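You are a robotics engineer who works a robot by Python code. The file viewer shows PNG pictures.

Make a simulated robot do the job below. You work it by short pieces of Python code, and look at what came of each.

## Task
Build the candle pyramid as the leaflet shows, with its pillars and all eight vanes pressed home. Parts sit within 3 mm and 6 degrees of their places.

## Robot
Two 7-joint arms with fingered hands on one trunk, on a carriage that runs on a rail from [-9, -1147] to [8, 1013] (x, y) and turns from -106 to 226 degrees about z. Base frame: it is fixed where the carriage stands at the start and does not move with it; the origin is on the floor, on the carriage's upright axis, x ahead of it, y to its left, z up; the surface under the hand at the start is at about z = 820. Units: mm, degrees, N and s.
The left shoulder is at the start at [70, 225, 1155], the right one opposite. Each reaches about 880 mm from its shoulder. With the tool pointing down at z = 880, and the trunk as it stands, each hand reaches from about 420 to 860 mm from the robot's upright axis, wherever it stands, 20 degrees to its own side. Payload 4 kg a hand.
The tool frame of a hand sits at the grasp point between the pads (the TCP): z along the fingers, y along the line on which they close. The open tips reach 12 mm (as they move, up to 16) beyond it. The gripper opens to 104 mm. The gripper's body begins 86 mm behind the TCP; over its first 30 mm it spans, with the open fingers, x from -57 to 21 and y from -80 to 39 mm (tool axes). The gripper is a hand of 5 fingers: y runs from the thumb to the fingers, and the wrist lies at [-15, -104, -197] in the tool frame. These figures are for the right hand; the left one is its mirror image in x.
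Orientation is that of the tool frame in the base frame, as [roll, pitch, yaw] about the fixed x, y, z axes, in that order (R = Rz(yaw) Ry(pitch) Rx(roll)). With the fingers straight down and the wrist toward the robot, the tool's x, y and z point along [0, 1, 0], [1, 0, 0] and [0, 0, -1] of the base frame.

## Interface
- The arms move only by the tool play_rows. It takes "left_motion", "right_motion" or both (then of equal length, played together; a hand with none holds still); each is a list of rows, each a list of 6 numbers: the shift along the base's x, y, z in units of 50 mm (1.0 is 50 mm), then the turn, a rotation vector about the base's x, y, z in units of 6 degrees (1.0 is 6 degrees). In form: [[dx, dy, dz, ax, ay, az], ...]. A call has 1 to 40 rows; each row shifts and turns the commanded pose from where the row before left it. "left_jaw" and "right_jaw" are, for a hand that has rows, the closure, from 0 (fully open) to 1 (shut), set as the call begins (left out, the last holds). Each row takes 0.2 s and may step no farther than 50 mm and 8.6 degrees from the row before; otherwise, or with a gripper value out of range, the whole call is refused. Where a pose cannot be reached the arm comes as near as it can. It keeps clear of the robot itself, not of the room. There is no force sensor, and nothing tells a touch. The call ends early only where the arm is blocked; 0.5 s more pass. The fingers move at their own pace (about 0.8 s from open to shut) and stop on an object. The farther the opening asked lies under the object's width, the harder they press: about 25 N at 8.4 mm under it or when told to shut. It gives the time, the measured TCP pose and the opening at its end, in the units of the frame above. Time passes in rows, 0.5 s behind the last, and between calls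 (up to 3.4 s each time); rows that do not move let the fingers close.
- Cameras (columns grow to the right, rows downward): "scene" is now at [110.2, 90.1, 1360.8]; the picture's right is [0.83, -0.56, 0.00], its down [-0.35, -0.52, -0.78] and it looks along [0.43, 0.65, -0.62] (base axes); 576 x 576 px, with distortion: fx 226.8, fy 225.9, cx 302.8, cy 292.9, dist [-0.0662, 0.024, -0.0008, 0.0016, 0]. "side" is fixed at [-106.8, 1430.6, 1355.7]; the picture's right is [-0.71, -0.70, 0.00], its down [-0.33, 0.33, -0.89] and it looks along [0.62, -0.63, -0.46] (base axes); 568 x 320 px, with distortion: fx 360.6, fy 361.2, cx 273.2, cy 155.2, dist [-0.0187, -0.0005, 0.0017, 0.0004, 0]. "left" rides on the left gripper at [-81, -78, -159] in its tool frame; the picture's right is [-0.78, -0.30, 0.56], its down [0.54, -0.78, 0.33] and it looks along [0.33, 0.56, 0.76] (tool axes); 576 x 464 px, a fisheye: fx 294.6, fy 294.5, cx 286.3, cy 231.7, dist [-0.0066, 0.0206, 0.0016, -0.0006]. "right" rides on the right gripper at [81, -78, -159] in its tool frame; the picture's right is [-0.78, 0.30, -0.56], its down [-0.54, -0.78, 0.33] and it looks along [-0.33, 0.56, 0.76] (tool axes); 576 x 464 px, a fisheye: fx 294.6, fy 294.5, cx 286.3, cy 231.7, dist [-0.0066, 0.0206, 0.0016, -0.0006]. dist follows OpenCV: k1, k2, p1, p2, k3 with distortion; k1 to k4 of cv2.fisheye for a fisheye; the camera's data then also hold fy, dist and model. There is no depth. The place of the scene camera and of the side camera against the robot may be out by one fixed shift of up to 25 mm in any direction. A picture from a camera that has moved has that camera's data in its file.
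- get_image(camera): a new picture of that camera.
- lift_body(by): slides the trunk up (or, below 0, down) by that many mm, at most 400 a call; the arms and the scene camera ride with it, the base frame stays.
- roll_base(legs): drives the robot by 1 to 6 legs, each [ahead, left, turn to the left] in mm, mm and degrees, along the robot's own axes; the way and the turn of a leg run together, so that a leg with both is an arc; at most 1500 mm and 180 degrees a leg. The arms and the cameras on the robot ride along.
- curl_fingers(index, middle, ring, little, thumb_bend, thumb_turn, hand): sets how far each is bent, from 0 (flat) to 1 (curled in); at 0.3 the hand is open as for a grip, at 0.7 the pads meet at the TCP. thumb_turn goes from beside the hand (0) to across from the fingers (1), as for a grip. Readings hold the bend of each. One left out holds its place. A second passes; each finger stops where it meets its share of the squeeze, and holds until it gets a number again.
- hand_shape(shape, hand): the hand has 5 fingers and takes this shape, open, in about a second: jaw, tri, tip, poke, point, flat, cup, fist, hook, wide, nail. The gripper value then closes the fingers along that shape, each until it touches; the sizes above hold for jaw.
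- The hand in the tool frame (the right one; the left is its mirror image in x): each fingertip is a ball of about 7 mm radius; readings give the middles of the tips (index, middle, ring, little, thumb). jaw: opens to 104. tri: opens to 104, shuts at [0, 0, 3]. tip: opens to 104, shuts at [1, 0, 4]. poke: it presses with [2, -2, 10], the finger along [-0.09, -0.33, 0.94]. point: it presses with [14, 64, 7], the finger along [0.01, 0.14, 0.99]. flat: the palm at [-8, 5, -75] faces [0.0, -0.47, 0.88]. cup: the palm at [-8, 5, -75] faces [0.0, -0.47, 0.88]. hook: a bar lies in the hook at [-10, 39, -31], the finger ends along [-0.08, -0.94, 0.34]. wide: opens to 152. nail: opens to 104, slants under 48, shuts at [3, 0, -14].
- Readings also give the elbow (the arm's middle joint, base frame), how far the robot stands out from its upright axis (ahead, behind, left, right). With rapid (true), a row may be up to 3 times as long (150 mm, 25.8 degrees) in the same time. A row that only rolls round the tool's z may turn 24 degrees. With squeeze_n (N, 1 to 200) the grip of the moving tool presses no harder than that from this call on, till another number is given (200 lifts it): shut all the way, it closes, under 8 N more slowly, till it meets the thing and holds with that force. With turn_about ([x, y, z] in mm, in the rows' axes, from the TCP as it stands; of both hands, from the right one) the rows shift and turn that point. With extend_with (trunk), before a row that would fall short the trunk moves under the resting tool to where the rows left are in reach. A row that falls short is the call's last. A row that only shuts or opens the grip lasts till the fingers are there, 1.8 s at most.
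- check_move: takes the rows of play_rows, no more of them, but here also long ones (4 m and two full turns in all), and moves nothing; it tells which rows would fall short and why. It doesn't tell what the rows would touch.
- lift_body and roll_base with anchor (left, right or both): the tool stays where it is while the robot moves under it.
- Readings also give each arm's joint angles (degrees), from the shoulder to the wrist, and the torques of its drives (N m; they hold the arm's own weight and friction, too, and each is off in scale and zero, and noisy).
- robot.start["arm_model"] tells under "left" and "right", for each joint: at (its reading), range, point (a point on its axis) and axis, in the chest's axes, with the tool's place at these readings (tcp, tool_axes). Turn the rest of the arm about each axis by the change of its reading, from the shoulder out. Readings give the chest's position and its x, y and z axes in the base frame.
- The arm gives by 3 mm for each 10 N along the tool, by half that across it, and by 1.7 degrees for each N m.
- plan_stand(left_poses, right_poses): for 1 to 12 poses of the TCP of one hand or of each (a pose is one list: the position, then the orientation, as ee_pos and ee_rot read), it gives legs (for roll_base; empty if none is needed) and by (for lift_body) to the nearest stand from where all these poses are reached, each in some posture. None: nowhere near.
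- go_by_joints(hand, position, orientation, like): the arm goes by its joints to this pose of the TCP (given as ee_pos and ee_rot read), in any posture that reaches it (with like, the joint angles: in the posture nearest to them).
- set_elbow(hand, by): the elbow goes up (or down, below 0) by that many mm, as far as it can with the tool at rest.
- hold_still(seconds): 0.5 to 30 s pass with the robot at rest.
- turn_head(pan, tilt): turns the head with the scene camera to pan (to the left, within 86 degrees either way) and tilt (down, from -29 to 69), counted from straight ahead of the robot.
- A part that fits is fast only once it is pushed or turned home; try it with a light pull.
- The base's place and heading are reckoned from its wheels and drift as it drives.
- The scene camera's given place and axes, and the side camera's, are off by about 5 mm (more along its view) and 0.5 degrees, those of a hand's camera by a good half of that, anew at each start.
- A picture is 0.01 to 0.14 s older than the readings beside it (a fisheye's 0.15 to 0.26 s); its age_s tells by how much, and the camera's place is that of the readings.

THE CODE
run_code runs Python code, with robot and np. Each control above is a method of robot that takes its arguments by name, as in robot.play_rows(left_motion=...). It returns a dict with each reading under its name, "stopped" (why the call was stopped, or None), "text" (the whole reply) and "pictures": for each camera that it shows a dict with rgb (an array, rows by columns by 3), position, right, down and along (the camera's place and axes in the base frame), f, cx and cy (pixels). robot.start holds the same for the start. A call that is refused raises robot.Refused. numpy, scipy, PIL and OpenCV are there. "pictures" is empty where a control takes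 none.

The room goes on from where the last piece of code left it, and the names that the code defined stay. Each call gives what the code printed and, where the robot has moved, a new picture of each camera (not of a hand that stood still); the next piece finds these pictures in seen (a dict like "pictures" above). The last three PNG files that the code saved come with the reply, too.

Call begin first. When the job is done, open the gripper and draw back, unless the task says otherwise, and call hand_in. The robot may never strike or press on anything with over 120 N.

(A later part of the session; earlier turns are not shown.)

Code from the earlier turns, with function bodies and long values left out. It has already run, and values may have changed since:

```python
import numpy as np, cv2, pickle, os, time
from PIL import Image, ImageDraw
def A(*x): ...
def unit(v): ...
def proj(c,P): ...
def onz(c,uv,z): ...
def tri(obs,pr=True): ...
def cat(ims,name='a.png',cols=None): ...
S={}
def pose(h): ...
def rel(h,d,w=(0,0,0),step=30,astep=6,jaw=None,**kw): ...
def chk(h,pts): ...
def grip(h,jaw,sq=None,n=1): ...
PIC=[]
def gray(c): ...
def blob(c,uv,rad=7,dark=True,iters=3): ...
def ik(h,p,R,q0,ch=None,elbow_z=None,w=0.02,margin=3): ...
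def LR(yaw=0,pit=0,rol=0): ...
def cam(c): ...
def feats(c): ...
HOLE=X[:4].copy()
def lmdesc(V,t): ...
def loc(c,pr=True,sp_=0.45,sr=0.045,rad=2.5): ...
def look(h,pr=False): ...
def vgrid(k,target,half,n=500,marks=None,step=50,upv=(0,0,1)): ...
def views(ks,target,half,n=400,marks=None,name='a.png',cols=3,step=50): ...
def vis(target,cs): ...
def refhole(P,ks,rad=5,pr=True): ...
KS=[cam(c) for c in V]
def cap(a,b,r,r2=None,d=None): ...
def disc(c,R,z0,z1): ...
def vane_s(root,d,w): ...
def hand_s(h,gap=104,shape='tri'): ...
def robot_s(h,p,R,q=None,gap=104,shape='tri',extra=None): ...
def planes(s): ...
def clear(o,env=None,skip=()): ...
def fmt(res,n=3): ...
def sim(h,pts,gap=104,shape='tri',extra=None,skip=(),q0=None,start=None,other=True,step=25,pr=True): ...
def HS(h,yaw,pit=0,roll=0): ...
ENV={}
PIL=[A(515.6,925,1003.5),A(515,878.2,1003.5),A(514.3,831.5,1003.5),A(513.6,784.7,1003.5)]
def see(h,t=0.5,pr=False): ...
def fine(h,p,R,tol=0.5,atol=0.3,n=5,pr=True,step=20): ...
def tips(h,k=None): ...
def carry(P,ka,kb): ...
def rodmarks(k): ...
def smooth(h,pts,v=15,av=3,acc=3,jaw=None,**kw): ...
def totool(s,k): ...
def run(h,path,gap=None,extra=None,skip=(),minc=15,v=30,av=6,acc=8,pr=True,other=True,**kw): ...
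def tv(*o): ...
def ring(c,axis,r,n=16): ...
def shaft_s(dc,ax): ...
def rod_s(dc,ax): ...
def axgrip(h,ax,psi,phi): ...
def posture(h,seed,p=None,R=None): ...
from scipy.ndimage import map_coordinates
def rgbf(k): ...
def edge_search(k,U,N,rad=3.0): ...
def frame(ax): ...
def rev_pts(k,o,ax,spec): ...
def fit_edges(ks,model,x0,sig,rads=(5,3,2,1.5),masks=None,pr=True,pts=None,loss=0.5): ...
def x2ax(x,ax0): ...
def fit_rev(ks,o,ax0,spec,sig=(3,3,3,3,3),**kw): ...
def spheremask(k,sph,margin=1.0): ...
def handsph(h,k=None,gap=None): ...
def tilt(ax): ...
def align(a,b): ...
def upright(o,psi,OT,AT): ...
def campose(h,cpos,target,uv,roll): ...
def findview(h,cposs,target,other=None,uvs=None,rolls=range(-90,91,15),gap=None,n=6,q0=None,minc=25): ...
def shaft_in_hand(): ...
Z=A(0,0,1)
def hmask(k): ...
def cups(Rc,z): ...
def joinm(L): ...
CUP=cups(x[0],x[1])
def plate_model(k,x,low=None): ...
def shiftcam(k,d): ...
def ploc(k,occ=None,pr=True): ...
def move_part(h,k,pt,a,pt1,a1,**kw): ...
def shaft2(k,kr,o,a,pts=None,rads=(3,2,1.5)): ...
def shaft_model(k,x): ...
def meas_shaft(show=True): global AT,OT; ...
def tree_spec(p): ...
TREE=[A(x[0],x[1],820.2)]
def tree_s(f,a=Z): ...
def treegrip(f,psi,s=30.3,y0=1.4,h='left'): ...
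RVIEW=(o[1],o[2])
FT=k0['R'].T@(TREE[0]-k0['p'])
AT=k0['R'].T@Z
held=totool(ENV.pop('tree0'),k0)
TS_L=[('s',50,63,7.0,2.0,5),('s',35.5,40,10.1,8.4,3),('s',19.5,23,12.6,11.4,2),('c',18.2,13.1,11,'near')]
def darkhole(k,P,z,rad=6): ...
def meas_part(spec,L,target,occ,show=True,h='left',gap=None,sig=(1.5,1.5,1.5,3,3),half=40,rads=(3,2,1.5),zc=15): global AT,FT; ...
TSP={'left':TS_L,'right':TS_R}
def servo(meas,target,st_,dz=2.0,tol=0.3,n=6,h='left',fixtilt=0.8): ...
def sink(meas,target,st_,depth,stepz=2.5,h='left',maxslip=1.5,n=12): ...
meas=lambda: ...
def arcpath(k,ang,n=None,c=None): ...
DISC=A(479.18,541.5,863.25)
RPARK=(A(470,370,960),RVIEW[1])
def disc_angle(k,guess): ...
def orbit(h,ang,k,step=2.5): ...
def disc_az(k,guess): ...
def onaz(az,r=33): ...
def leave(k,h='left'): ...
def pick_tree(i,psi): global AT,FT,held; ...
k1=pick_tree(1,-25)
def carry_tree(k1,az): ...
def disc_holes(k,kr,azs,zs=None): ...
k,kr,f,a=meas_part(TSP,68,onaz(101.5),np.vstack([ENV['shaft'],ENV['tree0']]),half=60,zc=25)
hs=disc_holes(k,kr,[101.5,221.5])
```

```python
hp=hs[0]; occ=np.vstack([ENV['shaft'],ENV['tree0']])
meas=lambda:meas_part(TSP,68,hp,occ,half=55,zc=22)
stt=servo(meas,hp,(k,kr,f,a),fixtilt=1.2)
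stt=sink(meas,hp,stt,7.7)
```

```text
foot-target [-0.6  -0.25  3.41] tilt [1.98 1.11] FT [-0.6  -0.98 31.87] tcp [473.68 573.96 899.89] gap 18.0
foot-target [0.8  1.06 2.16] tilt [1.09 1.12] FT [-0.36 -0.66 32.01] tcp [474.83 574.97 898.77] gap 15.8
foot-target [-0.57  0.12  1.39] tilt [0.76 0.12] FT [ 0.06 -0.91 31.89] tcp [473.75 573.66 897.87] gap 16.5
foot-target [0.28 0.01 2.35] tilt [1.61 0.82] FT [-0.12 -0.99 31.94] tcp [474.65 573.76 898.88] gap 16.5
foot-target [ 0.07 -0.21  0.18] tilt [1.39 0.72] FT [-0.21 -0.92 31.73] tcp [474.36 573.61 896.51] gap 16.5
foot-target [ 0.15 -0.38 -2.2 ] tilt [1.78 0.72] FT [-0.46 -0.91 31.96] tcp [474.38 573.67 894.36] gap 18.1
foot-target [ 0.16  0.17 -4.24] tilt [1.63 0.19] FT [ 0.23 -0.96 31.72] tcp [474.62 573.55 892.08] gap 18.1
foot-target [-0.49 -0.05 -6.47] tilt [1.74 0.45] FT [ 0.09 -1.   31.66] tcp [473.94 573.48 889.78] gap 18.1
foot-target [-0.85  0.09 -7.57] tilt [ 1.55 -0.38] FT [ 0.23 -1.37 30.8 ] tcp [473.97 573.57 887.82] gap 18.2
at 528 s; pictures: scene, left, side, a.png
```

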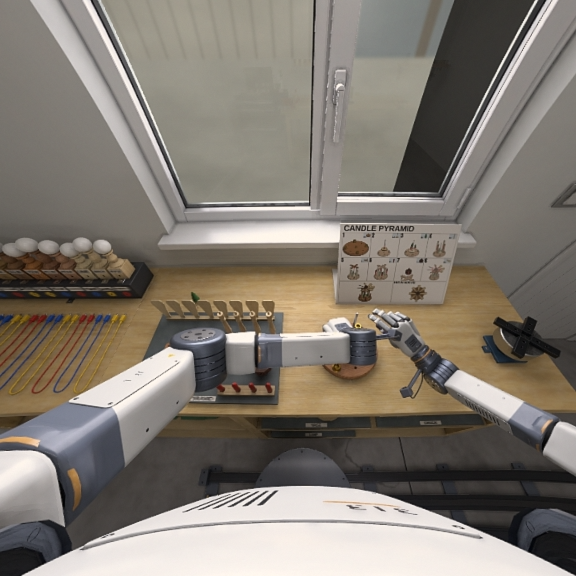

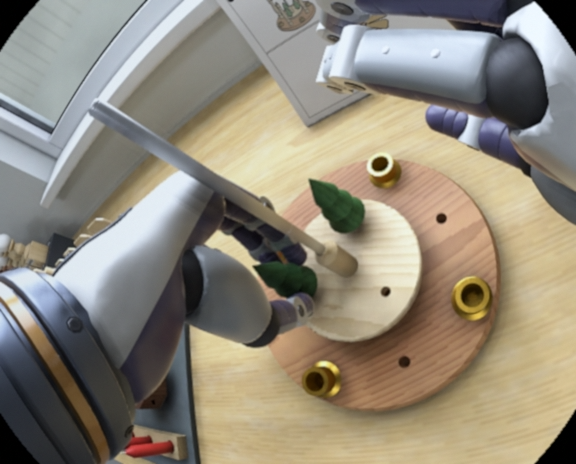

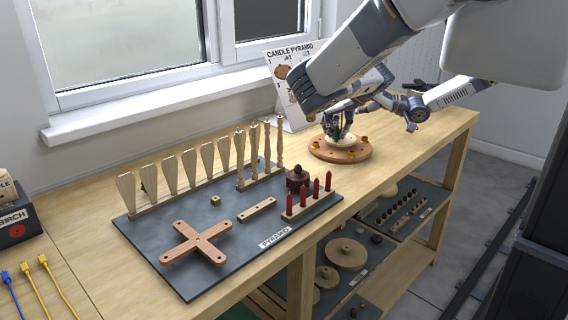

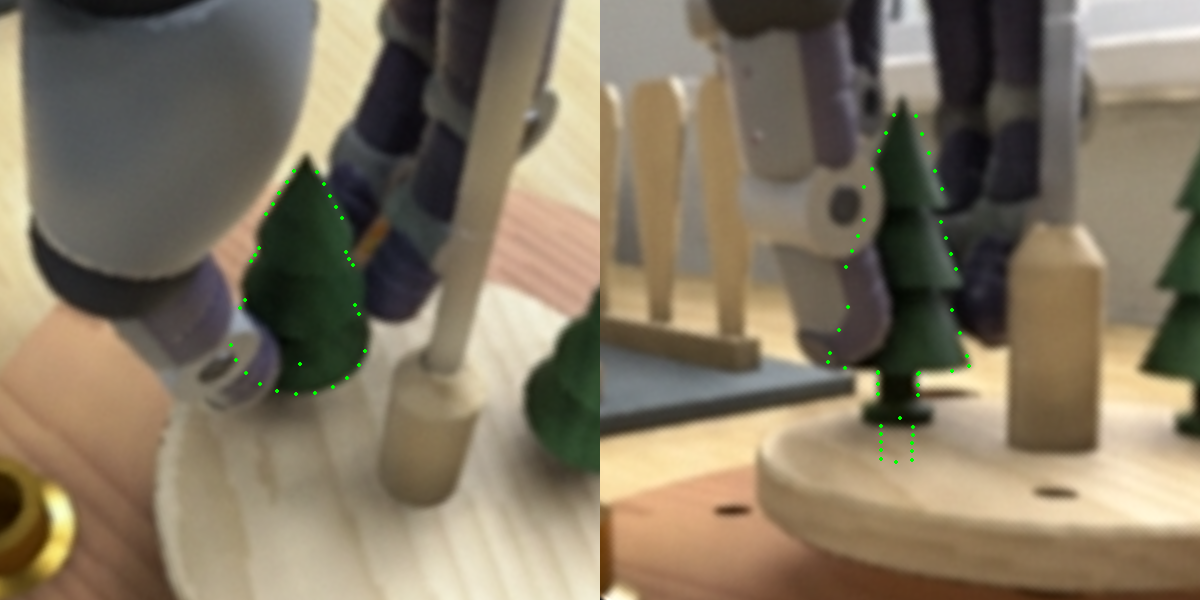

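```python
run('right',[RPARK],pr=False)
k=see('left'); ENV.pop('tree0'); F1=FT.copy()
q,w=sim('left',arcpath(k,-120,8),gap=18); r=chk('left',arcpath(k,-120,8)); assert w>5 and 'every row' in r['text']
az=101
for ang in(-24,)*5:
    orbit('left',ang,k); k=see('left'); r=disc_angle(k,[az+ang+120])[0]; az=(r[0]-120+180)%360-180; f=k['p']+k['R']@F1; ha=np.degrees(np.arctan2(*(f-DISC)[1::-1]))
    print('az %.1f hand az %.1f r %.1f z %.1f'%(az,ha,np.linalg.norm((f-DISC)[:2]),f[2]-DISC[2]),S['left_finger_gap'],r)
    assert abs(az-ha)<8
    e=(onaz(ha)-A(0,0,7.2))-f
    if np.linalg.norm(e)>0.7: rel('left',e); k=see('left')
kr=see('right',0); views([k,kr],DISC+A(0,0,30),70,600)
```

```text
[483. 574. 888.] q [ 51.   0. -94.  81.  14. -78.  88.] mg 21  elb [ 335.  906. 1148.] | palm-shaft 6; fing-shaft 13; thumb-shaft 15
[491. 572. 888.] q [ 54.   4. -96.  82.  18. -66.  77.] mg 25  elb [ 347.  926. 1162.] | palm-shaft 6; fing-shaft 13; thumb-shaft 15
[498. 568. 888.] q [ 57.   6. -98.  81.  25. -54.  63.] mg 28  elb [ 358.  938. 1178.] | palm-shaft 6; fing-shaft 13; thumb-shaft 15
[504. 562. 888.] q [  62.    6. -102.   77.   36.  -41.   47.] mg 29  elb [ 371.  939. 1200.] | palm-shaft 6; fing-shaft 13; thumb-shaft 15
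[509. 555. 888.] q [  68.    4. -109.   72.   58.  -29.   23.] mg 27  elb [ 386.  927. 1229.] | palm-shaft 6; fing-shaft 13; thumb-shaft 15
[511. 547. 888.] q [  70.    0. -113.   64.   92.  -25.  -18.] mg 23  elb [ 391.  907. 1241.] | palm-shaft 6; fing-shaft 13; thumb-shaft 15
[511. 538. 888.] q [  65.   -3. -103.   54.  106.  -37.  -51.] mg 20  elb [ 379.  890. 1218.] | palm-shaft 6; fing-shaft 13; thumb-shaft 15
[509. 530. 888.] q [ 63.  -9. -98.  41. 112. -51. -75.] mg 14  elb [ 369.  852. 1210.] | palm-shaft 6; fing-shaft 13; thumb-shaft 15
every row is in reach
left fingertips at the last pose, as now bent (base frame): [[496.0, 517.0, 883.0], [513.0, 511.0, 883.0], [534.0, 527.0, 950.0], [545.0, 524.0, 955.0], [515.0, 545.0, 884.0]]
az 78.2 hand az 78.0 r 32.8 z -5.2 18.2 (-161.8, 32.2, 0.83)
az 49.6 hand az 52.4 r 32.9 z -7.7 18.4 (169.6, 32.9, 0.78)
az 28.0 hand az 30.1 r 32.8 z -7.1 18.4 (148.0, 32.7, 0.79)
az 3.8 hand az 6.0 r 32.6 z -7.5 19.4 (123.8, 32.4, 0.74)
az -21.7 hand az -18.1 r 32.6 z -7.4 17.8 (98.3, 32.2, 0.7)
at 548 s; pictures: scene, right, left, side, a.png
```

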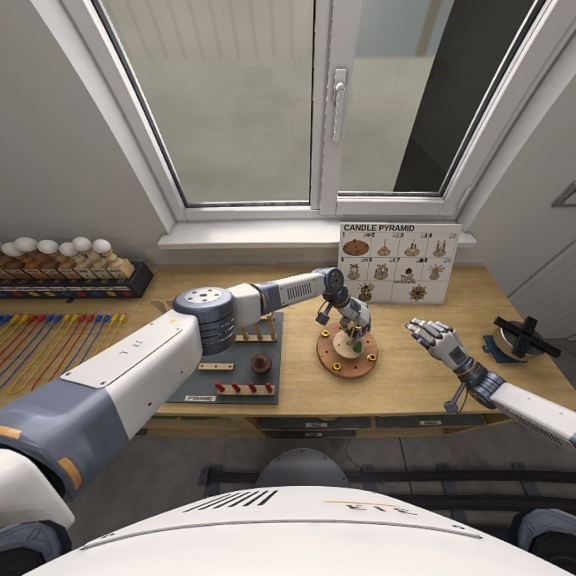

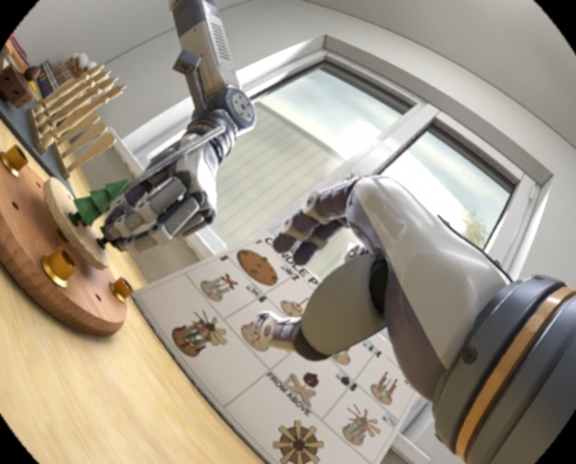

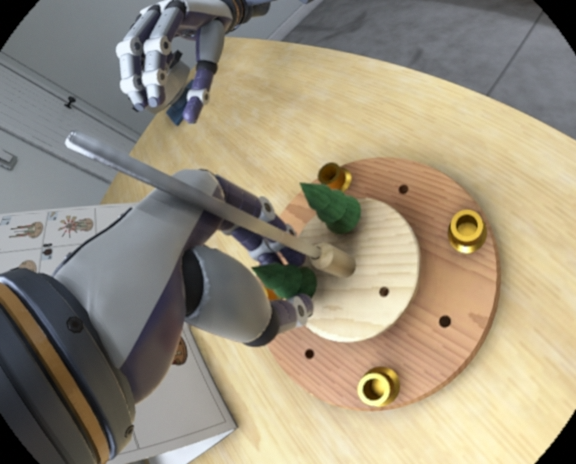

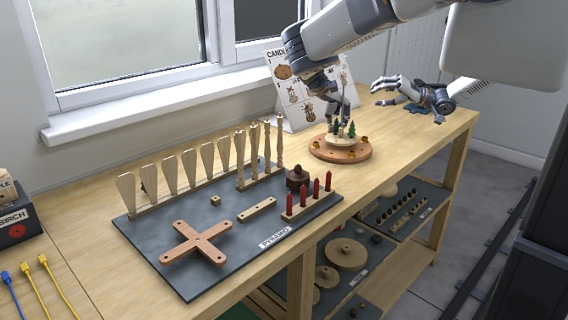

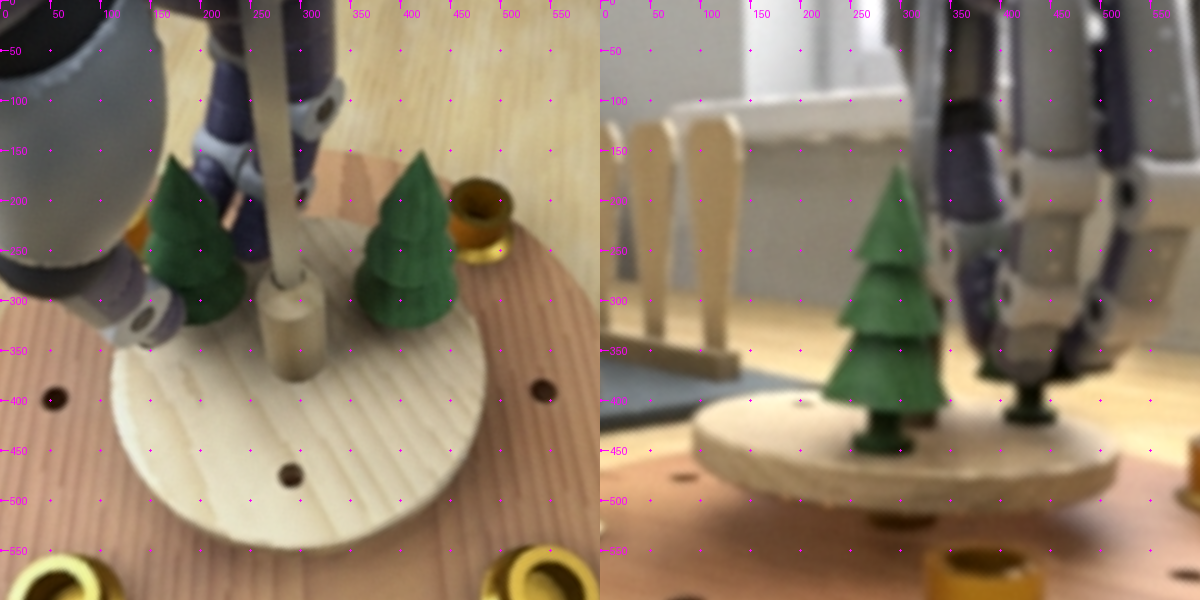

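```python
grip('left',0.77,sq=4); grip('left',0.68); k=see('left')
ENV['treeA']=tree_s(onaz(-140)-A(0,0,7.5))
run('left',leave(k),minc=3,v=10,acc=4,pr=False)
ENV['treeB']=tree_s(onaz(-20)-A(0,0,7.5))
run('left',[(A(580,600,1070),LR(-70)),(A(570,720,1090),LR(-25))],minc=15,pr=False)
k=see('left'); kr=see('right',0); views([k,kr],DISC+A(0,0,50),90,500,name='b.png')
k1=pick_tree(2,-25)
```

```text
fine left 1 at [ 683.92 1102.58  903.42] err [0.25 0.16 0.08] [-0.05  0.12 -0.26]
fit [ 685.27 1102.1   820.2     0.04    0.  ] sd [0.27 0.23 0.1  0.19 0.19] n 14 med 0.21
tree off [-0.18 -0.05  0.  ]
fine left 5 at [ 684.56 1101.89  853.49] err [-0.48  0.83  0.01] [ 0.01  0.01 -0.2 ]
18.4 [[-8.9, 14.1, 4.1], [8.7, 14.1, 3.4], [25.4, -6.3, -60.3], [37.0, -7.0, -65.7], [0.0, -20.1, 3.3]]
17.9
at 576 s; pictures: scene, left, side, b.png, a.png
```

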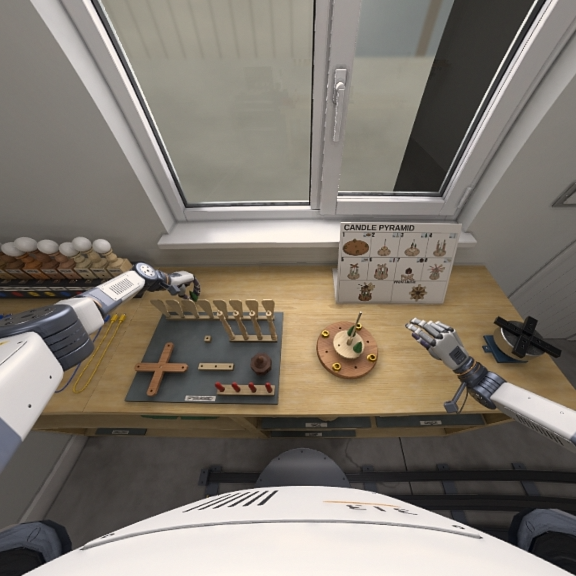

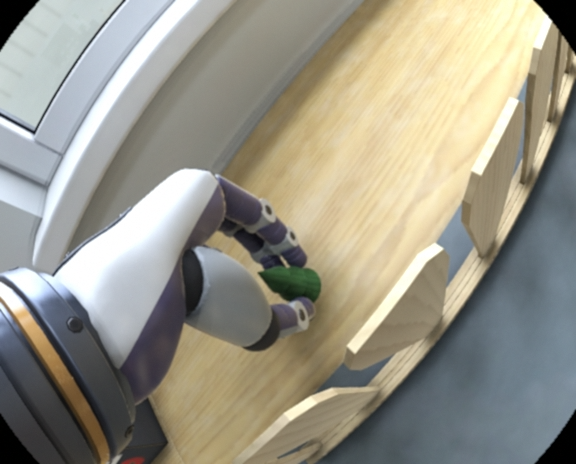

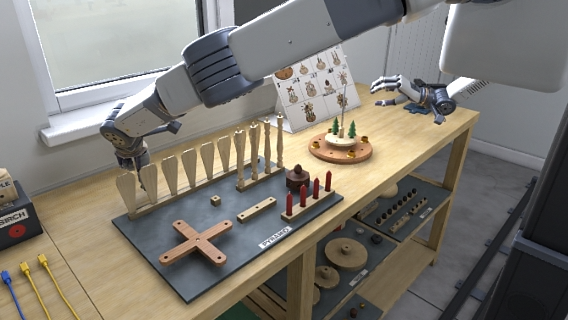

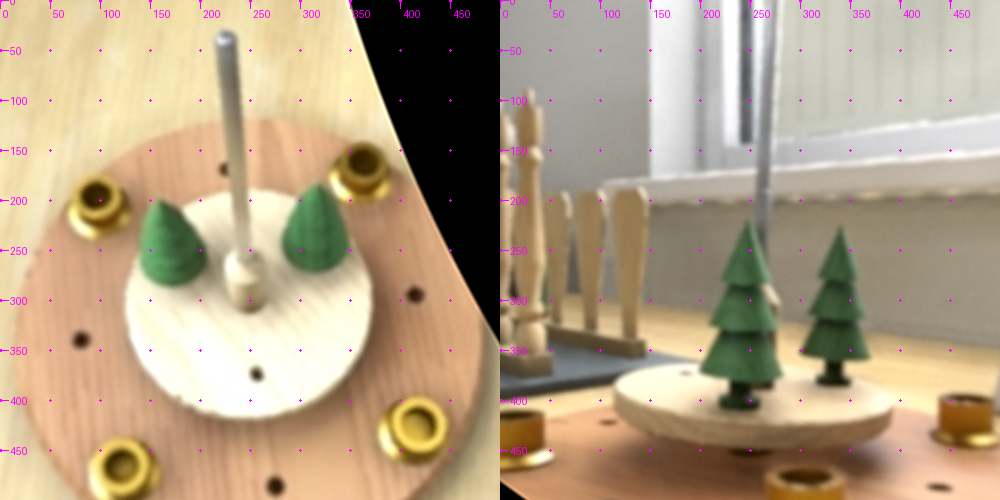

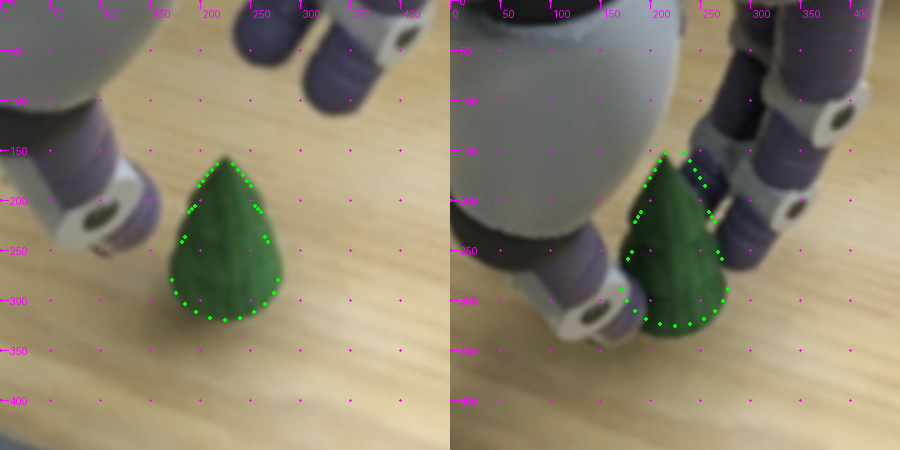

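```python
FT=FT+A(0,-2.3,0); AT=unit(AT+A(0,-0.03,0))
run('right',[RVIEW],pr=False)
carry_tree(k1,100)
occ=np.vstack([ENV['shaft'],ENV['treeA'],ENV['treeB']])
k,kr,f,a=meas_part(TSP,68,onaz(100),occ,half=60,zc=25,rads=(4,3,2,1.5))
hs=disc_holes(k,kr,[100])
```

```text
[ 684. 1103. 1012.] q [ 77.  52. -97.  60. 109. -37. -28.] mg 36  elb [ 293. 1180. 1311.] | thumb-vane1 27; held-table 34; thumb-vane2 36
[ 665.  800. 1030.] q [  87.   29. -108.   84.   56.  -45.   59.] mg 36  elb [ 379. 1075. 1339.] | held-vane7 83; held-vane6 83; held-vane5 83
[ 600.  680. 1010.] q [  82.   13. -106.   88.   43.  -67.   91.] mg 36  elb [ 406.  985. 1311.] | held-vane7 68; thumb-vane7 77; fing-vane7 90
[490. 608. 950.] q [  72.    1. -109.   90.   37.  -84.  112.] mg 24  elb [ 397.  909. 1255.] | thumb-shaft 41; palm-shaft 44; held-shaft 53
[472. 594. 918.] q [  69.   -3. -111.   86.   35.  -83.  115.] mg 20  elb [ 388.  890. 1234.] | held-shaft 22; palm-shaft 27; thumb-shaft 36
[475. 577. 915.] q [  68.   -5. -111.   82.   35.  -82.  114.] mg 18  elb [ 385.  873. 1231.] | palm-shaft 10; held-shaft 18; fing-shaft 22
foot-target [-1.62  2.78 18.85] tilt [ 1.45 -2.4 ] FT [ 0.71 -2.33 33.32] tcp [475.17 576.7  915.34] gap 16.0
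tri [473.52 573.13 864.93] res [-0.07  0.12  0.07  0.1 ]
at 587 s; pictures: scene, right, left, side, a.png
```

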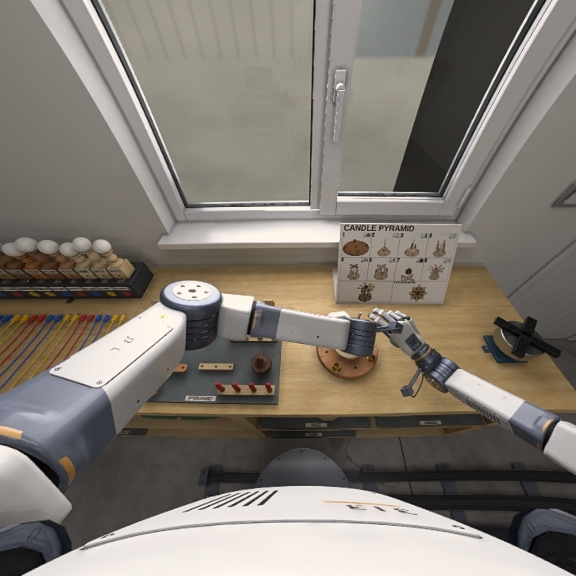

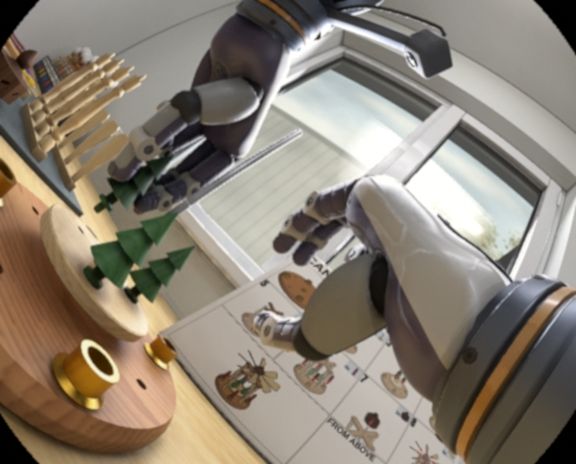

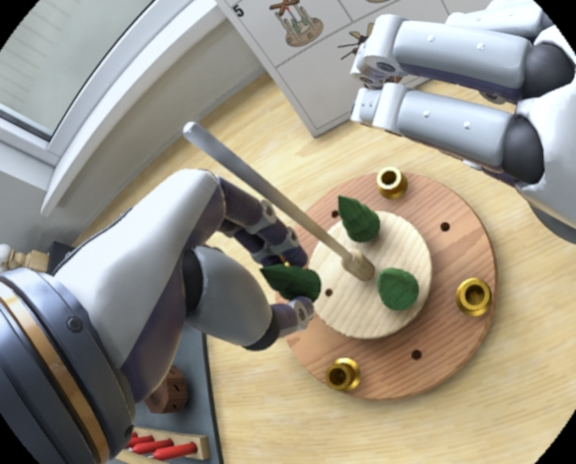

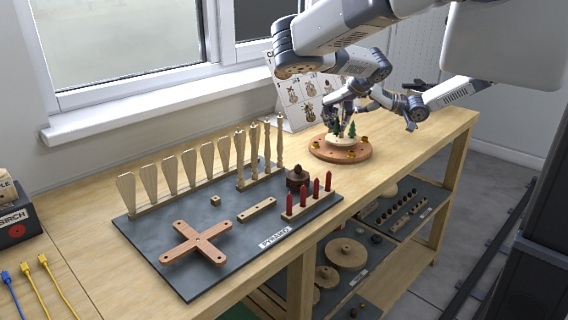

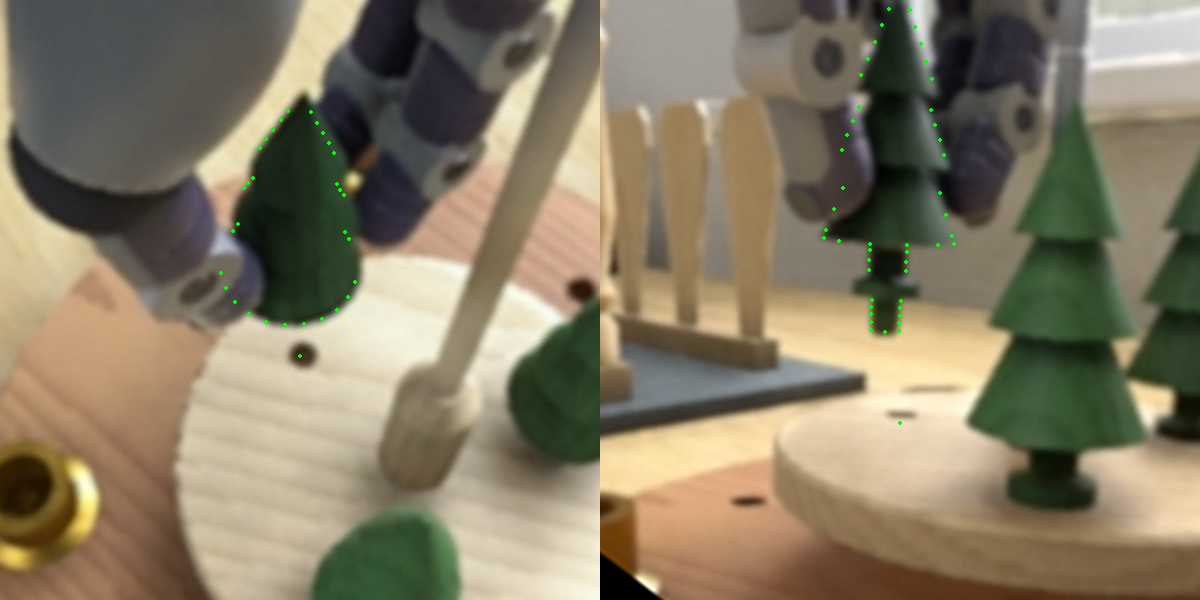

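```python
hp=hs[0]
meas=lambda:meas_part(TSP,68,hp,occ,half=55,zc=22)
stt=servo(meas,hp,(k,kr,f,a),fixtilt=4)
stt=sink(meas,hp,stt,8.2)
if stt[2][2]-hp[2]<-7:
    grip('left',0.77,sq=4); grip('left',0.68); k=see('left')
    run('left',leave(k),minc=3,v=10,acc=4,pr=False)
    ENV['treeC']=tree_s(onaz(100)-A(0,0,7.5))
    run('left',[(A(490,660,1040),LR(-10))],minc=15,pr=False)
    k=ploc(see('left'),occ); kr=ploc(see('right',0),occ); views([k,kr],DISC+A(0,0,50),90,600,name='b.png',marks=np.vstack([DISC+A(0,0,172),HOLE]))
```

```text
foot-target [-0.73 -0.73  3.44] tilt [ 2.26 -2.36] FT [-0.04 -3.21 33.2 ] tcp [476.85 573.22 901.46] gap 16.9
foot-target [0.49 0.81 2.11] tilt [ 2.34 -1.66] FT [ 0.24 -3.1  33.38] tcp [478.02 574.48 900.31] gap 16.5
foot-target [ 0.73 -0.43  1.23] tilt [ 2.03 -1.45] FT [ 0.03 -2.87 33.43] tcp [478.   573.38 899.5 ] gap 16.5
foot-target [-0.61 -0.8   2.27] tilt [ 2.25 -1.34] FT [-0.16 -3.21 33.13] tcp [476.96 573.28 900.22] gap 16.5
foot-target [ 0.12 -0.27  1.72] tilt [ 2.03 -0.4 ] FT [-0.89 -2.98 33.15] tcp [477.34 574.47 899.69] gap 16.6
foot-target [-0.22 -0.24 -0.55] tilt [2.9  0.15] FT [-0.96 -3.49 33.35] tcp [477.5  574.69 897.62] gap 16.6
foot-target [-0.55 -0.39 -3.2 ] tilt [3.7  0.26] FT [-0.91 -3.89 33.46] tcp [477.57 574.54 895.06] gap 16.6
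foot-target [-0.32 -0.46 -5.69] tilt [4.18 0.82] FT [-1.03 -3.7  33.64] tcp [477.59 574.55 892.76] gap 16.6
foot-target [-1.69 -0.62 -7.45] tilt [4.28 0.65] FT [-1.04 -4.16 33.33] tcp [476.68 574.48 890.67] gap 16.6
foot-target [-1.56 -0.08 -8.69] tilt [4.56 0.35] FT [-0.74 -4.02 33.53] tcp [476.72 574.71 889.64] gap 16.7
fit [-0.06 -0.08  0.04] sd [0.16 0.15 0.34] n 47 med 0.12
fit [0.07 0.1  0.1 ] sd [0.29 0.22 0.19] n 14 med 0.17
at 606 s; pictures: scene, left, side, a.png, b.png
```

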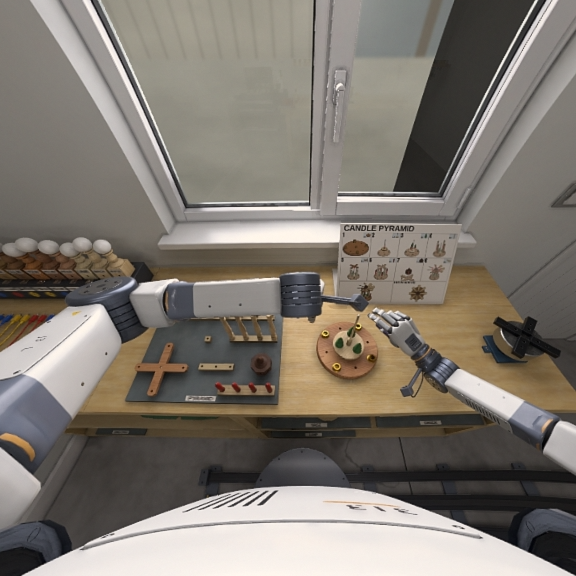

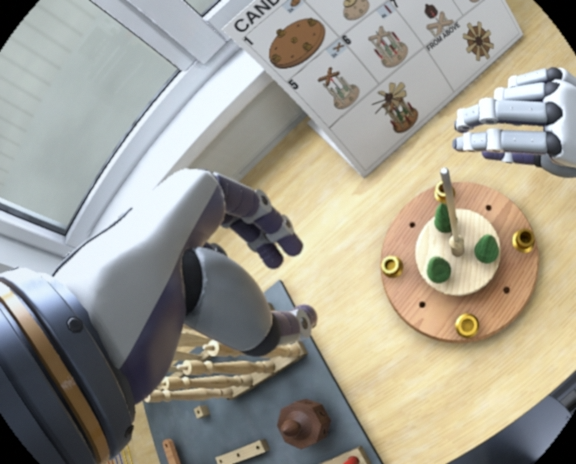

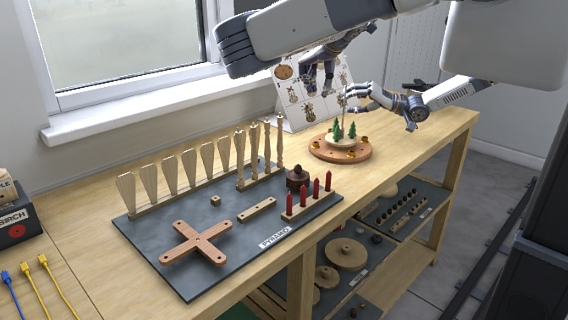

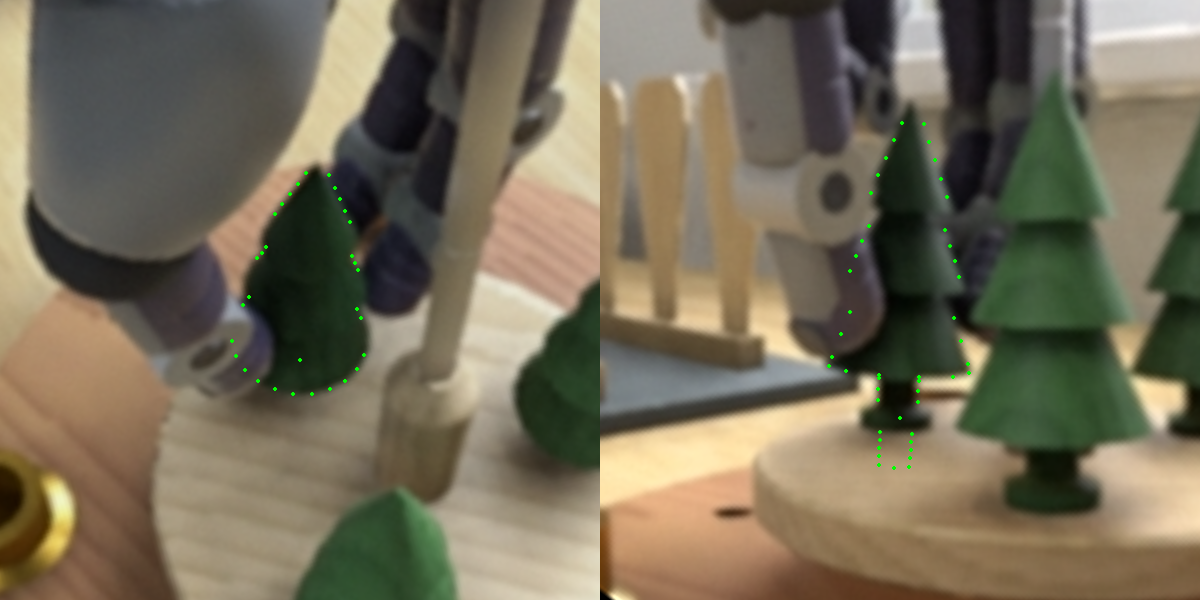

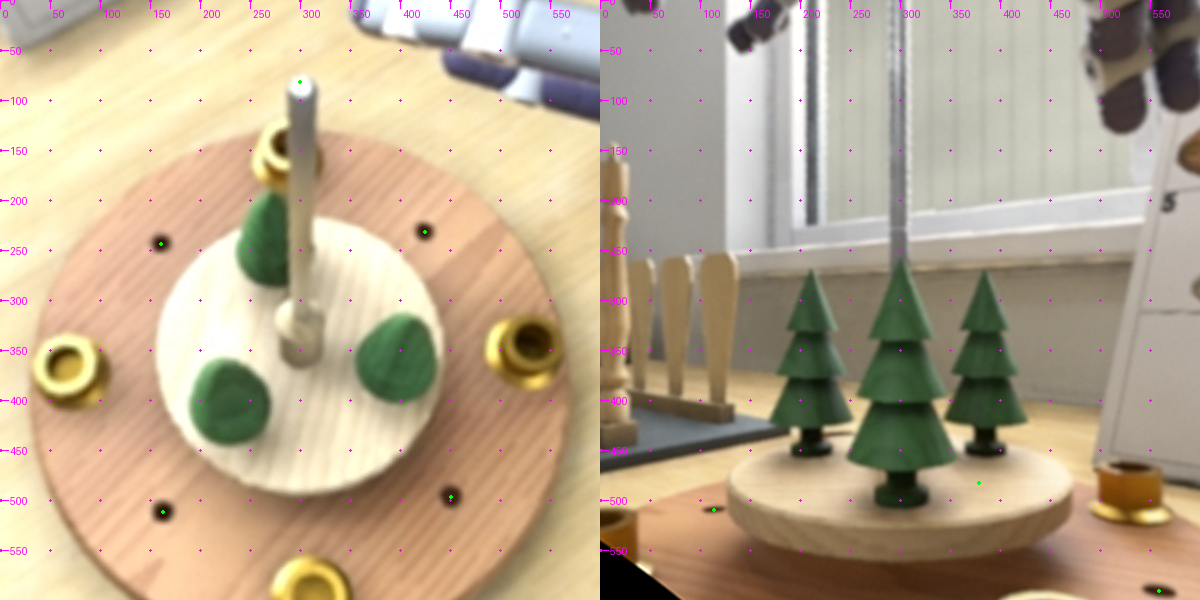

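```python
print([(c['id'],c['cam'],np.round(c['position']).tolist()) for c in PIC[99:150:4]])
kk=[cam(PIC[104]),kr,cam(PIC[141]),cam(PIC[121])]
def side(k,P,h0,h1,w=22,s=5.5):
    """picture on the upright plane through P that faces the camera"""
    d=unit((P-k['position'])*A(1,1,0)); r=A(d[1],-d[0],0)
    U,W=np.meshgrid(np.arange(-w,w,1/s),np.arange(h1,h0,-1/s)); Q=A(P[0],P[1],0)+U.ravel()[:,None]*r+W.ravel()[:,None]*Z
    m=proj(k,Q).reshape(*U.shape,2).astype(np.float32); I=Image.fromarray(cv2.remap(np.asarray(k['rgb']).astype(np.uint8),m[...,0],m[...,1],cv2.INTER_CUBIC)); D=ImageDraw.Draw(I)
    for z in range(int(h0/10+1)*10,int(h1),10): D.line([(0,(h1-z)*s),(10,(h1-z)*s)],fill=(255,0,255)); D.text((12,(h1-z)*s-5),str(z),fill=(255,0,255)); D.ellipse([w*s-1,(h1-z)*s-1,w*s+1,(h1-z)*s+1],fill=(0,255,0))
    return I
cat([side(kk[0],PIL[0],820,1015),side(kk[0],PIL[1],820,1015),side(kk[1],PIL[3],820,1015),side(cam(PIC[145]),PIL[3],820,1015),side(kk[3],PIL[3],820,1015)])
```

```text
[(99, 'left', [341.0, 1055.0, 1128.0]), (103, 'left', [342.0, 1054.0, 1070.0]), (107, 'left', [340.0, 1052.0, 1075.0]), (111, 'left', [337.0, 1055.0, 1069.0]), (115, 'left', [336.0, 1055.0, 1070.0]), (119, 'left', [338.0, 1055.0, 1100.0]), (123, 'scene', [148.0, 698.0, 1487.0]), (127, 'right', [340.0, 851.0, 1244.0]), (131, 'left', [488.0, 878.0, 1074.0]), (135, 'left', [487.0, 879.0, 1074.0]), (139, 'left', [482.0, 876.0, 1086.0]), (143, 'left', [456.0, 883.0, 1159.0]), (147, 'right', [356.0, 340.0, 908.0])]
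at 606 s; pictures: a.png
```

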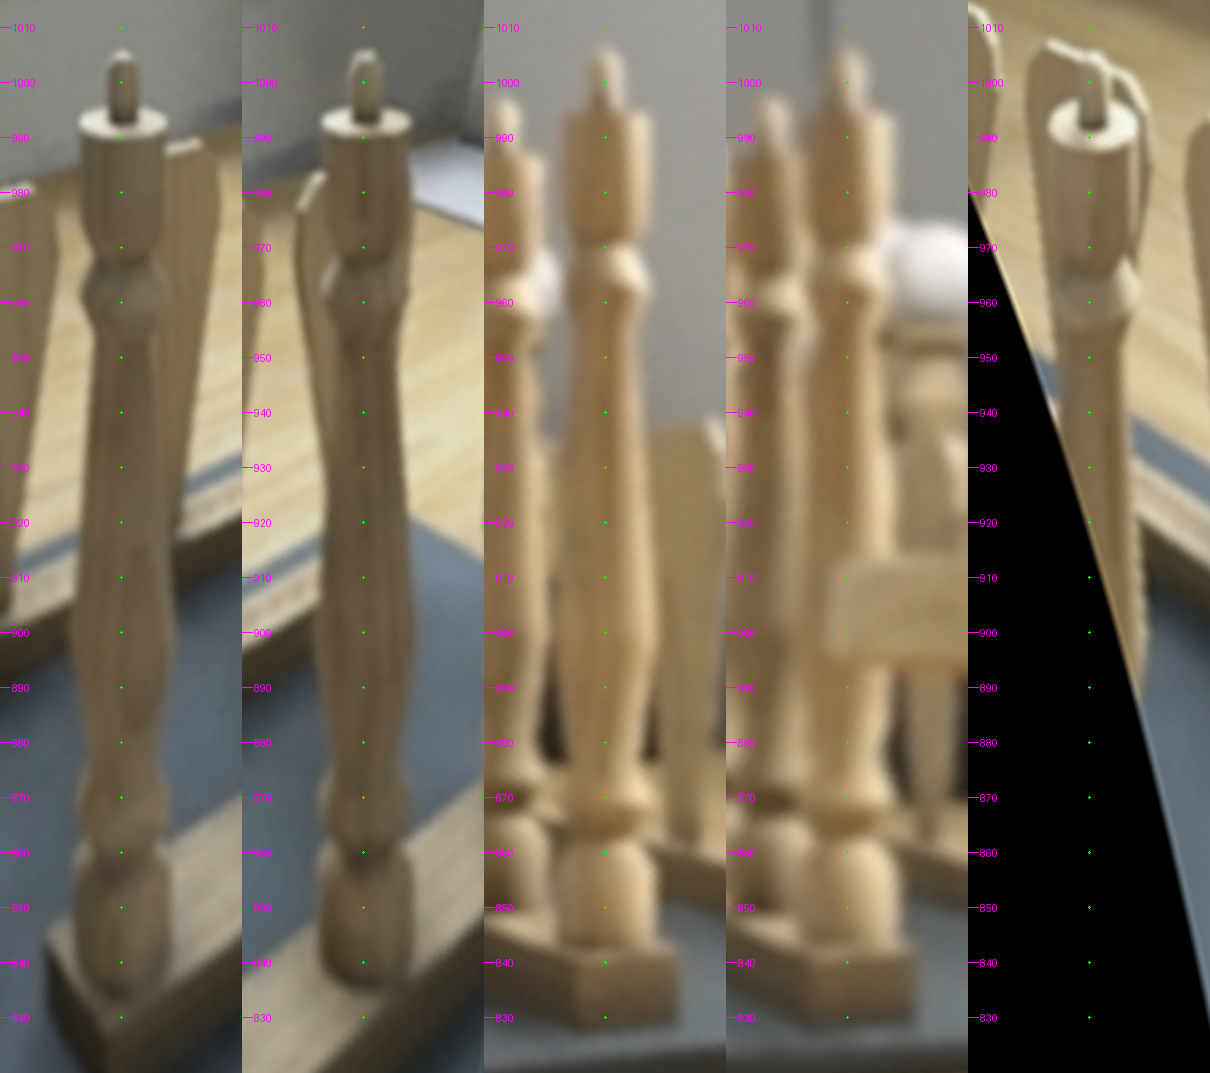

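```python
PS=[('s',4,14,9,9,4),('s',42,54,7.8,9,3),('s',62,105,8.8,5.9,8),('s',135,148,8,8,5),('c',150,8,14),('s',153,158,3,3,2)]
kk=[cam(PIC[i]) for i in(104,121,124,125,126,127,128,131)]+[kr,KS[4],KS[5]]
PF=[]
for i in range(4):
    ok=[k for k in kk if vis(PIL[i]-A(0,0,10),[PIC[k['id']]])]
    f,a=fit_rev(ok,A(PIL[i][0],PIL[i][1],842.8),Z,PS,sig=(1,1,1,.3,.3),rads=(2.5,2,1.5),masks=[hmask(k) for k in ok]); PF.append(f+a*141-Z*141)
print(np.array(PF))
def pil_s(f,a=Z): return np.vstack([cap(f+a*8,f+a*142,9),cap(f-a*11,f+a*159,3)])
for i in range(4): ENV['pil%d'%i]=pil_s(PF[i])
def pilgrip(f,psi): return treegrip(f,psi,s=141,y0=1.6)
posture('left',[35,30,-45,110,20,-80,40])
p,R=pilgrip(PF[0],-15); sk=[('fing','pil0'),('thumb','pil0')]
q,w=sim('left',[(A(490,700,1090),None),(p+A(0,0,100),R),(p,R),(p+A(0,0,30),R)],gap=33,skip=sk)
for j in range(4):
    for psi in(-50,-25,0):
        p,R=pilgrip(HOLE[j],psi); qq,e,a,L=ik('left',p,R,[40,10,-57,100,20,-70,40]); print(j,psi,np.round(qq),fmt(clear(robot_s('left',p,R,qq,17,'tri'))))
```

```text
fit [515.9  924.71 843.03  -0.12   0.09] sd [0.18 0.18 0.13 0.08 0.08] n 265 med 0.19
fit [515.03 878.08 843.08  -0.1    0.  ] sd [0.15 0.12 0.15 0.07 0.06] n 286 med 0.18
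fit [514.19 830.79 843.11  -0.09   0.06] sd [0.14 0.18 0.15 0.07 0.08] n 235 med 0.22
fit [513.72 784.25 842.92  -0.09  -0.04] sd [0.18 0.2  0.16 0.09 0.09] n 195 med 0.20
[[515.6  924.93 843.02]
 [514.78 878.09 843.08]
 [513.96 830.94 843.11]
 [513.51 784.16 842.92]]
posture [ 36.   9. -57. 110.   8. -97.  51.] err 0.0 dev 22 elbow [ 284.  961. 1099.]
left [489.8, 660.4, 1040.0] [-179.6, 0.1, 80.1] gap 33.5 q [35.5, 8.4, -56.0, 110.0, 7.6, -97.4, 49.8] elb [279.4, 957.7, 1093.8]
[ 490.  700. 1090.] q [  38.   12.  -50.  117.   14. -104.   47.] mg 11  elb [ 292.  980. 1109.] | fing-pil3 99; thumb-pil3 114; fing-shaft 115
[ 514.  925. 1087.] q [ 26.  45. -25. 122.  41. -83.  26.] mg 12  elb [ 197. 1159. 1151.] | fing-pil2 74; fing-pil3 74; fing-pil1 74
[514. 925. 987.] q [ 16.  43. -28. 115.  32. -69.  24.] mg 23  elb [ 160. 1149. 1125.] | fing-pil1 21; thumb-pil1 41; palm-pil0 49
[ 514.  925. 1017.] q [ 18.  44. -27. 118.  35. -73.  25.] mg 26  elb [ 170. 1153. 1132.] | fing-pil1 24; thumb-pil1 43; palm-pil0 63
0 -50 [ 49.   4. -66.  80.  37. -63.  15.] thumb-shaft 42; palm-shaft 61; fing-shaft 62
0 -25 [ 44.  -2. -63.  82.  15. -74.  41.] thumb-shaft 27; palm-shaft 59; thumb-treeB 64
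0 0 [ 40.  -9. -61.  77.  -1. -87.  61.] thumb-shaft 15; palm-shaft 56; wrist-shaft 60
1 -50 [ 47.  -8. -70.  76.  28. -65.  23.] thumb-shaft 20; fing-shaft 45; palm-shaft 51
1 -25 [ 42. -13. -68.  76.   8. -77.  47.] fing-shaft 28; thumb-shaft 35; palm-shaft 44
1 0 [ 44. -20. -72.  68.   1. -89.  73.] fing-shaft 18; palm-shaft 34; thumb-shaft 51
2 -50 [ 39.   3. -72. 100.  21. -75.  31.] fing-shaft 10; palm-shaft 26; fing-treeA 57
2 -25 [ 33.  -4. -72.  99.   2. -88.  51.] fing-shaft 17; palm-shaft 36; fing-treeA 57
2 0 [  29.  -12.  -71.   93.  -12. -101.   69.] fing-shaft 24; palm-shaft 47; fing-treeA 58
3 -50 [ 40.  15. -67. 104.  30. -70.  23.] fing-shaft 26; palm-shaft 47; fing-treeC 55
3 -25 [ 35.   9. -65. 105.  10. -83.  45.] fing-shaft 37; palm-shaft 49; fing-treeC 55
3 0 [ 31.   1. -64. 102.  -5. -98.  63.] fing-shaft 49; palm-shaft 53; fing-treeC 57
at 608 s; pictures: scene, side
```

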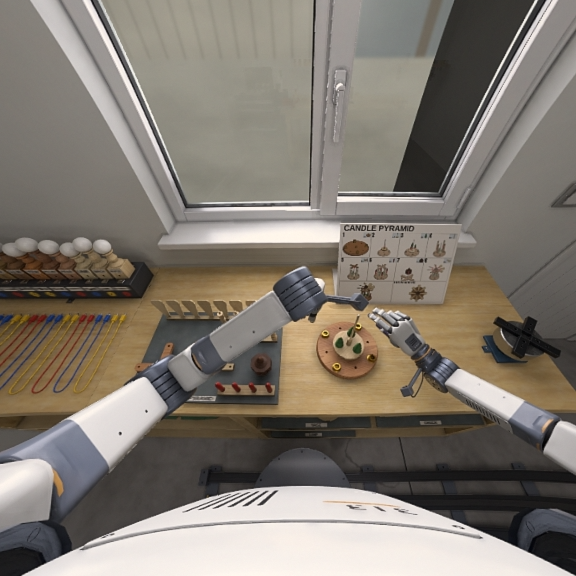

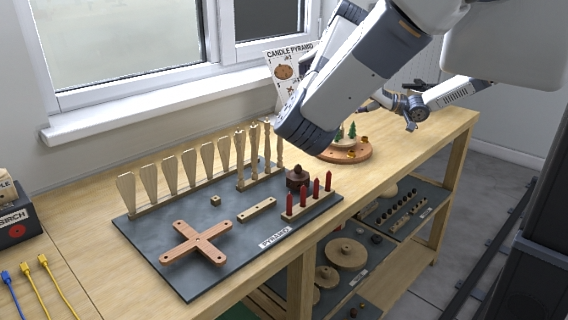

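```python
ENV['cups']=np.vstack([np.vstack([np.r_[c-A(0,0,9),11],np.r_[c-A(0,0,3)+A(6,0,0),4],np.r_[c-A(0,0,3)+A(-6,0,0),4],np.r_[c-A(0,0,3)+A(0,6,0),4],np.r_[c-A(0,0,3)+A(0,-6,0),4]]) for c in CUP])
def los(cp,pts,sph):
    k={'position':A(cp)}; return spheremask(k,sph,1.0)(None,np.asarray(pts))
def viewfor(target,other,azs,ds=(170,200,240),zs=(900,920),skip=('plate',),h='right',lat=7,**kw):
    sph=np.vstack([v for n,v in ENV.items() if n not in skip]+[v for n,v in other.items() if n!='held']); cands=[]
    for az in azs:
        d=A(np.cos(np.radians(az)),np.sin(np.radians(az)),0); s=A(-d[1],d[0],0)
        for D in ds:
            for z in zs:
                cp=np.round(A(*(target+d*D)[:2],z))
                if los(cp,[target+A(0,0,1)+s*lat,target+A(0,0,1)-s*lat,target+A(0,0,15),target+A(0,0,1)],sph).all(): cands.append(cp)
    print(len(cands),'candidates')
    return findview(h,cands,target+A(0,0,25),other,**kw)
def other_at(h,p,R,seed,gap,extra=None,shape='tri'): return robot_s(h,p,R,ik(h,p,R,seed)[0],gap,shape,extra)
p,R=pilgrip(HOLE[0]+A(0,0,10),-35); heldp=np.c_[(pil_s(HOLE[0]+A(0,0,10))[:,:3]-p)@R,pil_s(HOLE[0])[:,3]]
OL=other_at('left',p,R,[40,10,-57,100,20,-70,40],17,heldp)
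vw=viewfor(HOLE[0],OL,range(-120,-50,8),n=5,minc=25,rolls=range(-105,1,15),uvs=[(110,230),(170,130),(150,340),(80,170),(60,280)])
```

```text
42 candidates
0 44 cam [459. 335. 920.] (170, 130) -60 tcp [615. 448. 939.] q [ 37.  48. -67.  61.  -2.  50.   4.] elb [ 227.  233. 1176.] fing-other.fing 58; thumb-leaflet 66
1 44 cam [459. 335. 920.] (80, 170) -75 tcp [613. 439. 976.] q [ 34.  44. -61.  51.   6.  69.   9.] elb [ 230.  252. 1157.] cam-table 63; fing-other.fing 67
2 42 cam [459. 335. 920.] (80, 170) -60 tcp [628. 426. 947.] q [ 37.  40. -64.  42.   9.  69.  21.] elb [ 246.  269. 1152.] thumb-leaflet 59; cam-table 67
3 42 cam [459. 335. 900.] (170, 130) -75 tcp [600. 456. 957.] q [ 30.  48. -60.  64.  -2.  55. -13.] elb [ 207.  232. 1163.] cam-table 45; fing-other.fing 50
4 42 cam [459. 335. 900.] (170, 130) -60 tcp [615. 447. 932.] q [ 35.  45. -64.  55.  -0.  57.   1.] elb [ 228.  247. 1161.] cam-table 48; thumb-leaflet 62
at 608 s; pictures: none, as the robot has not moved
```

```python
RV0=(vw[0][1],vw[0][2])
run('right',[(A(540,400,975),None),RV0],pr=False)
PS_L=[('s',4,14,9,9,4),('c',0,9,7,'near'),('s',42,54,7.8,9,3),('s',62,105,8.8,5.9,8),('s',135,148,8,8,4),('c',150,8,14)]
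def pick_pillar(i,psi=-15,sq=8):
    global FT,AT,held
    p,R=pilgrip(PF[i],psi); sk=[('fing','pil%d'%i),('thumb','pil%d'%i)]; p0,_=pose('left')
    run('left',[(A(p0[0],p0[1]+20,1090),None),(p+A(0,-30,100),R),(p+A(0,0,45),R)],gap=33,skip=sk,pr=False)
    fine('left',p+A(0,0,40),R,tol=1,n=1,pr=False)
    smooth('left',[(p,R)],v=8,acc=3); k=fine('left',p,R,tol=0.5,n=4)
    I0=vgrid(k,PF[i]+A(0,0,110),60,450,rev_pts(k,PF[i],Z,PS_L)[0])[1]
    grip('left',0.8,sq=5); grip('left',1.0,sq=5); grip('left',1.0,sq=sq); k0=see('left'); print(S['left_finger_gap'],S['left_fingertips'])
    FT=k0['R'].T@(PF[i]-k0['p']); AT=k0['R'].T@Z; held=totool(ENV.pop('pil%d'%i),k0)
    smooth('left',[(k0['p']+A(0,0,25),R)],v=4,acc=2); k1=see('left',1); print(S['left_finger_gap'])
    f=k1['p']+k1['R']@FT
    cat([I0,vgrid(k1,f+A(0,0,110),60,450,rev_pts(k1,f,Z,PS_L)[0])[1]])
    return k1
k1=pick_pillar(0)
```

```text
fine left 4 at [513.11 924.82 987.62] err [ 0.95  0.53 -0.59] [-0.32 -0.15  0.27]
6.8 [[-8.6, 9.6, 3.9], [9.4, 11.8, 3.4], [24.8, -4.7, -64.5], [36.9, -5.9, -70.4], [0.0, -10.5, 3.1]]
7.9
at 628 s; pictures: scene, right, left, side, a.png
```

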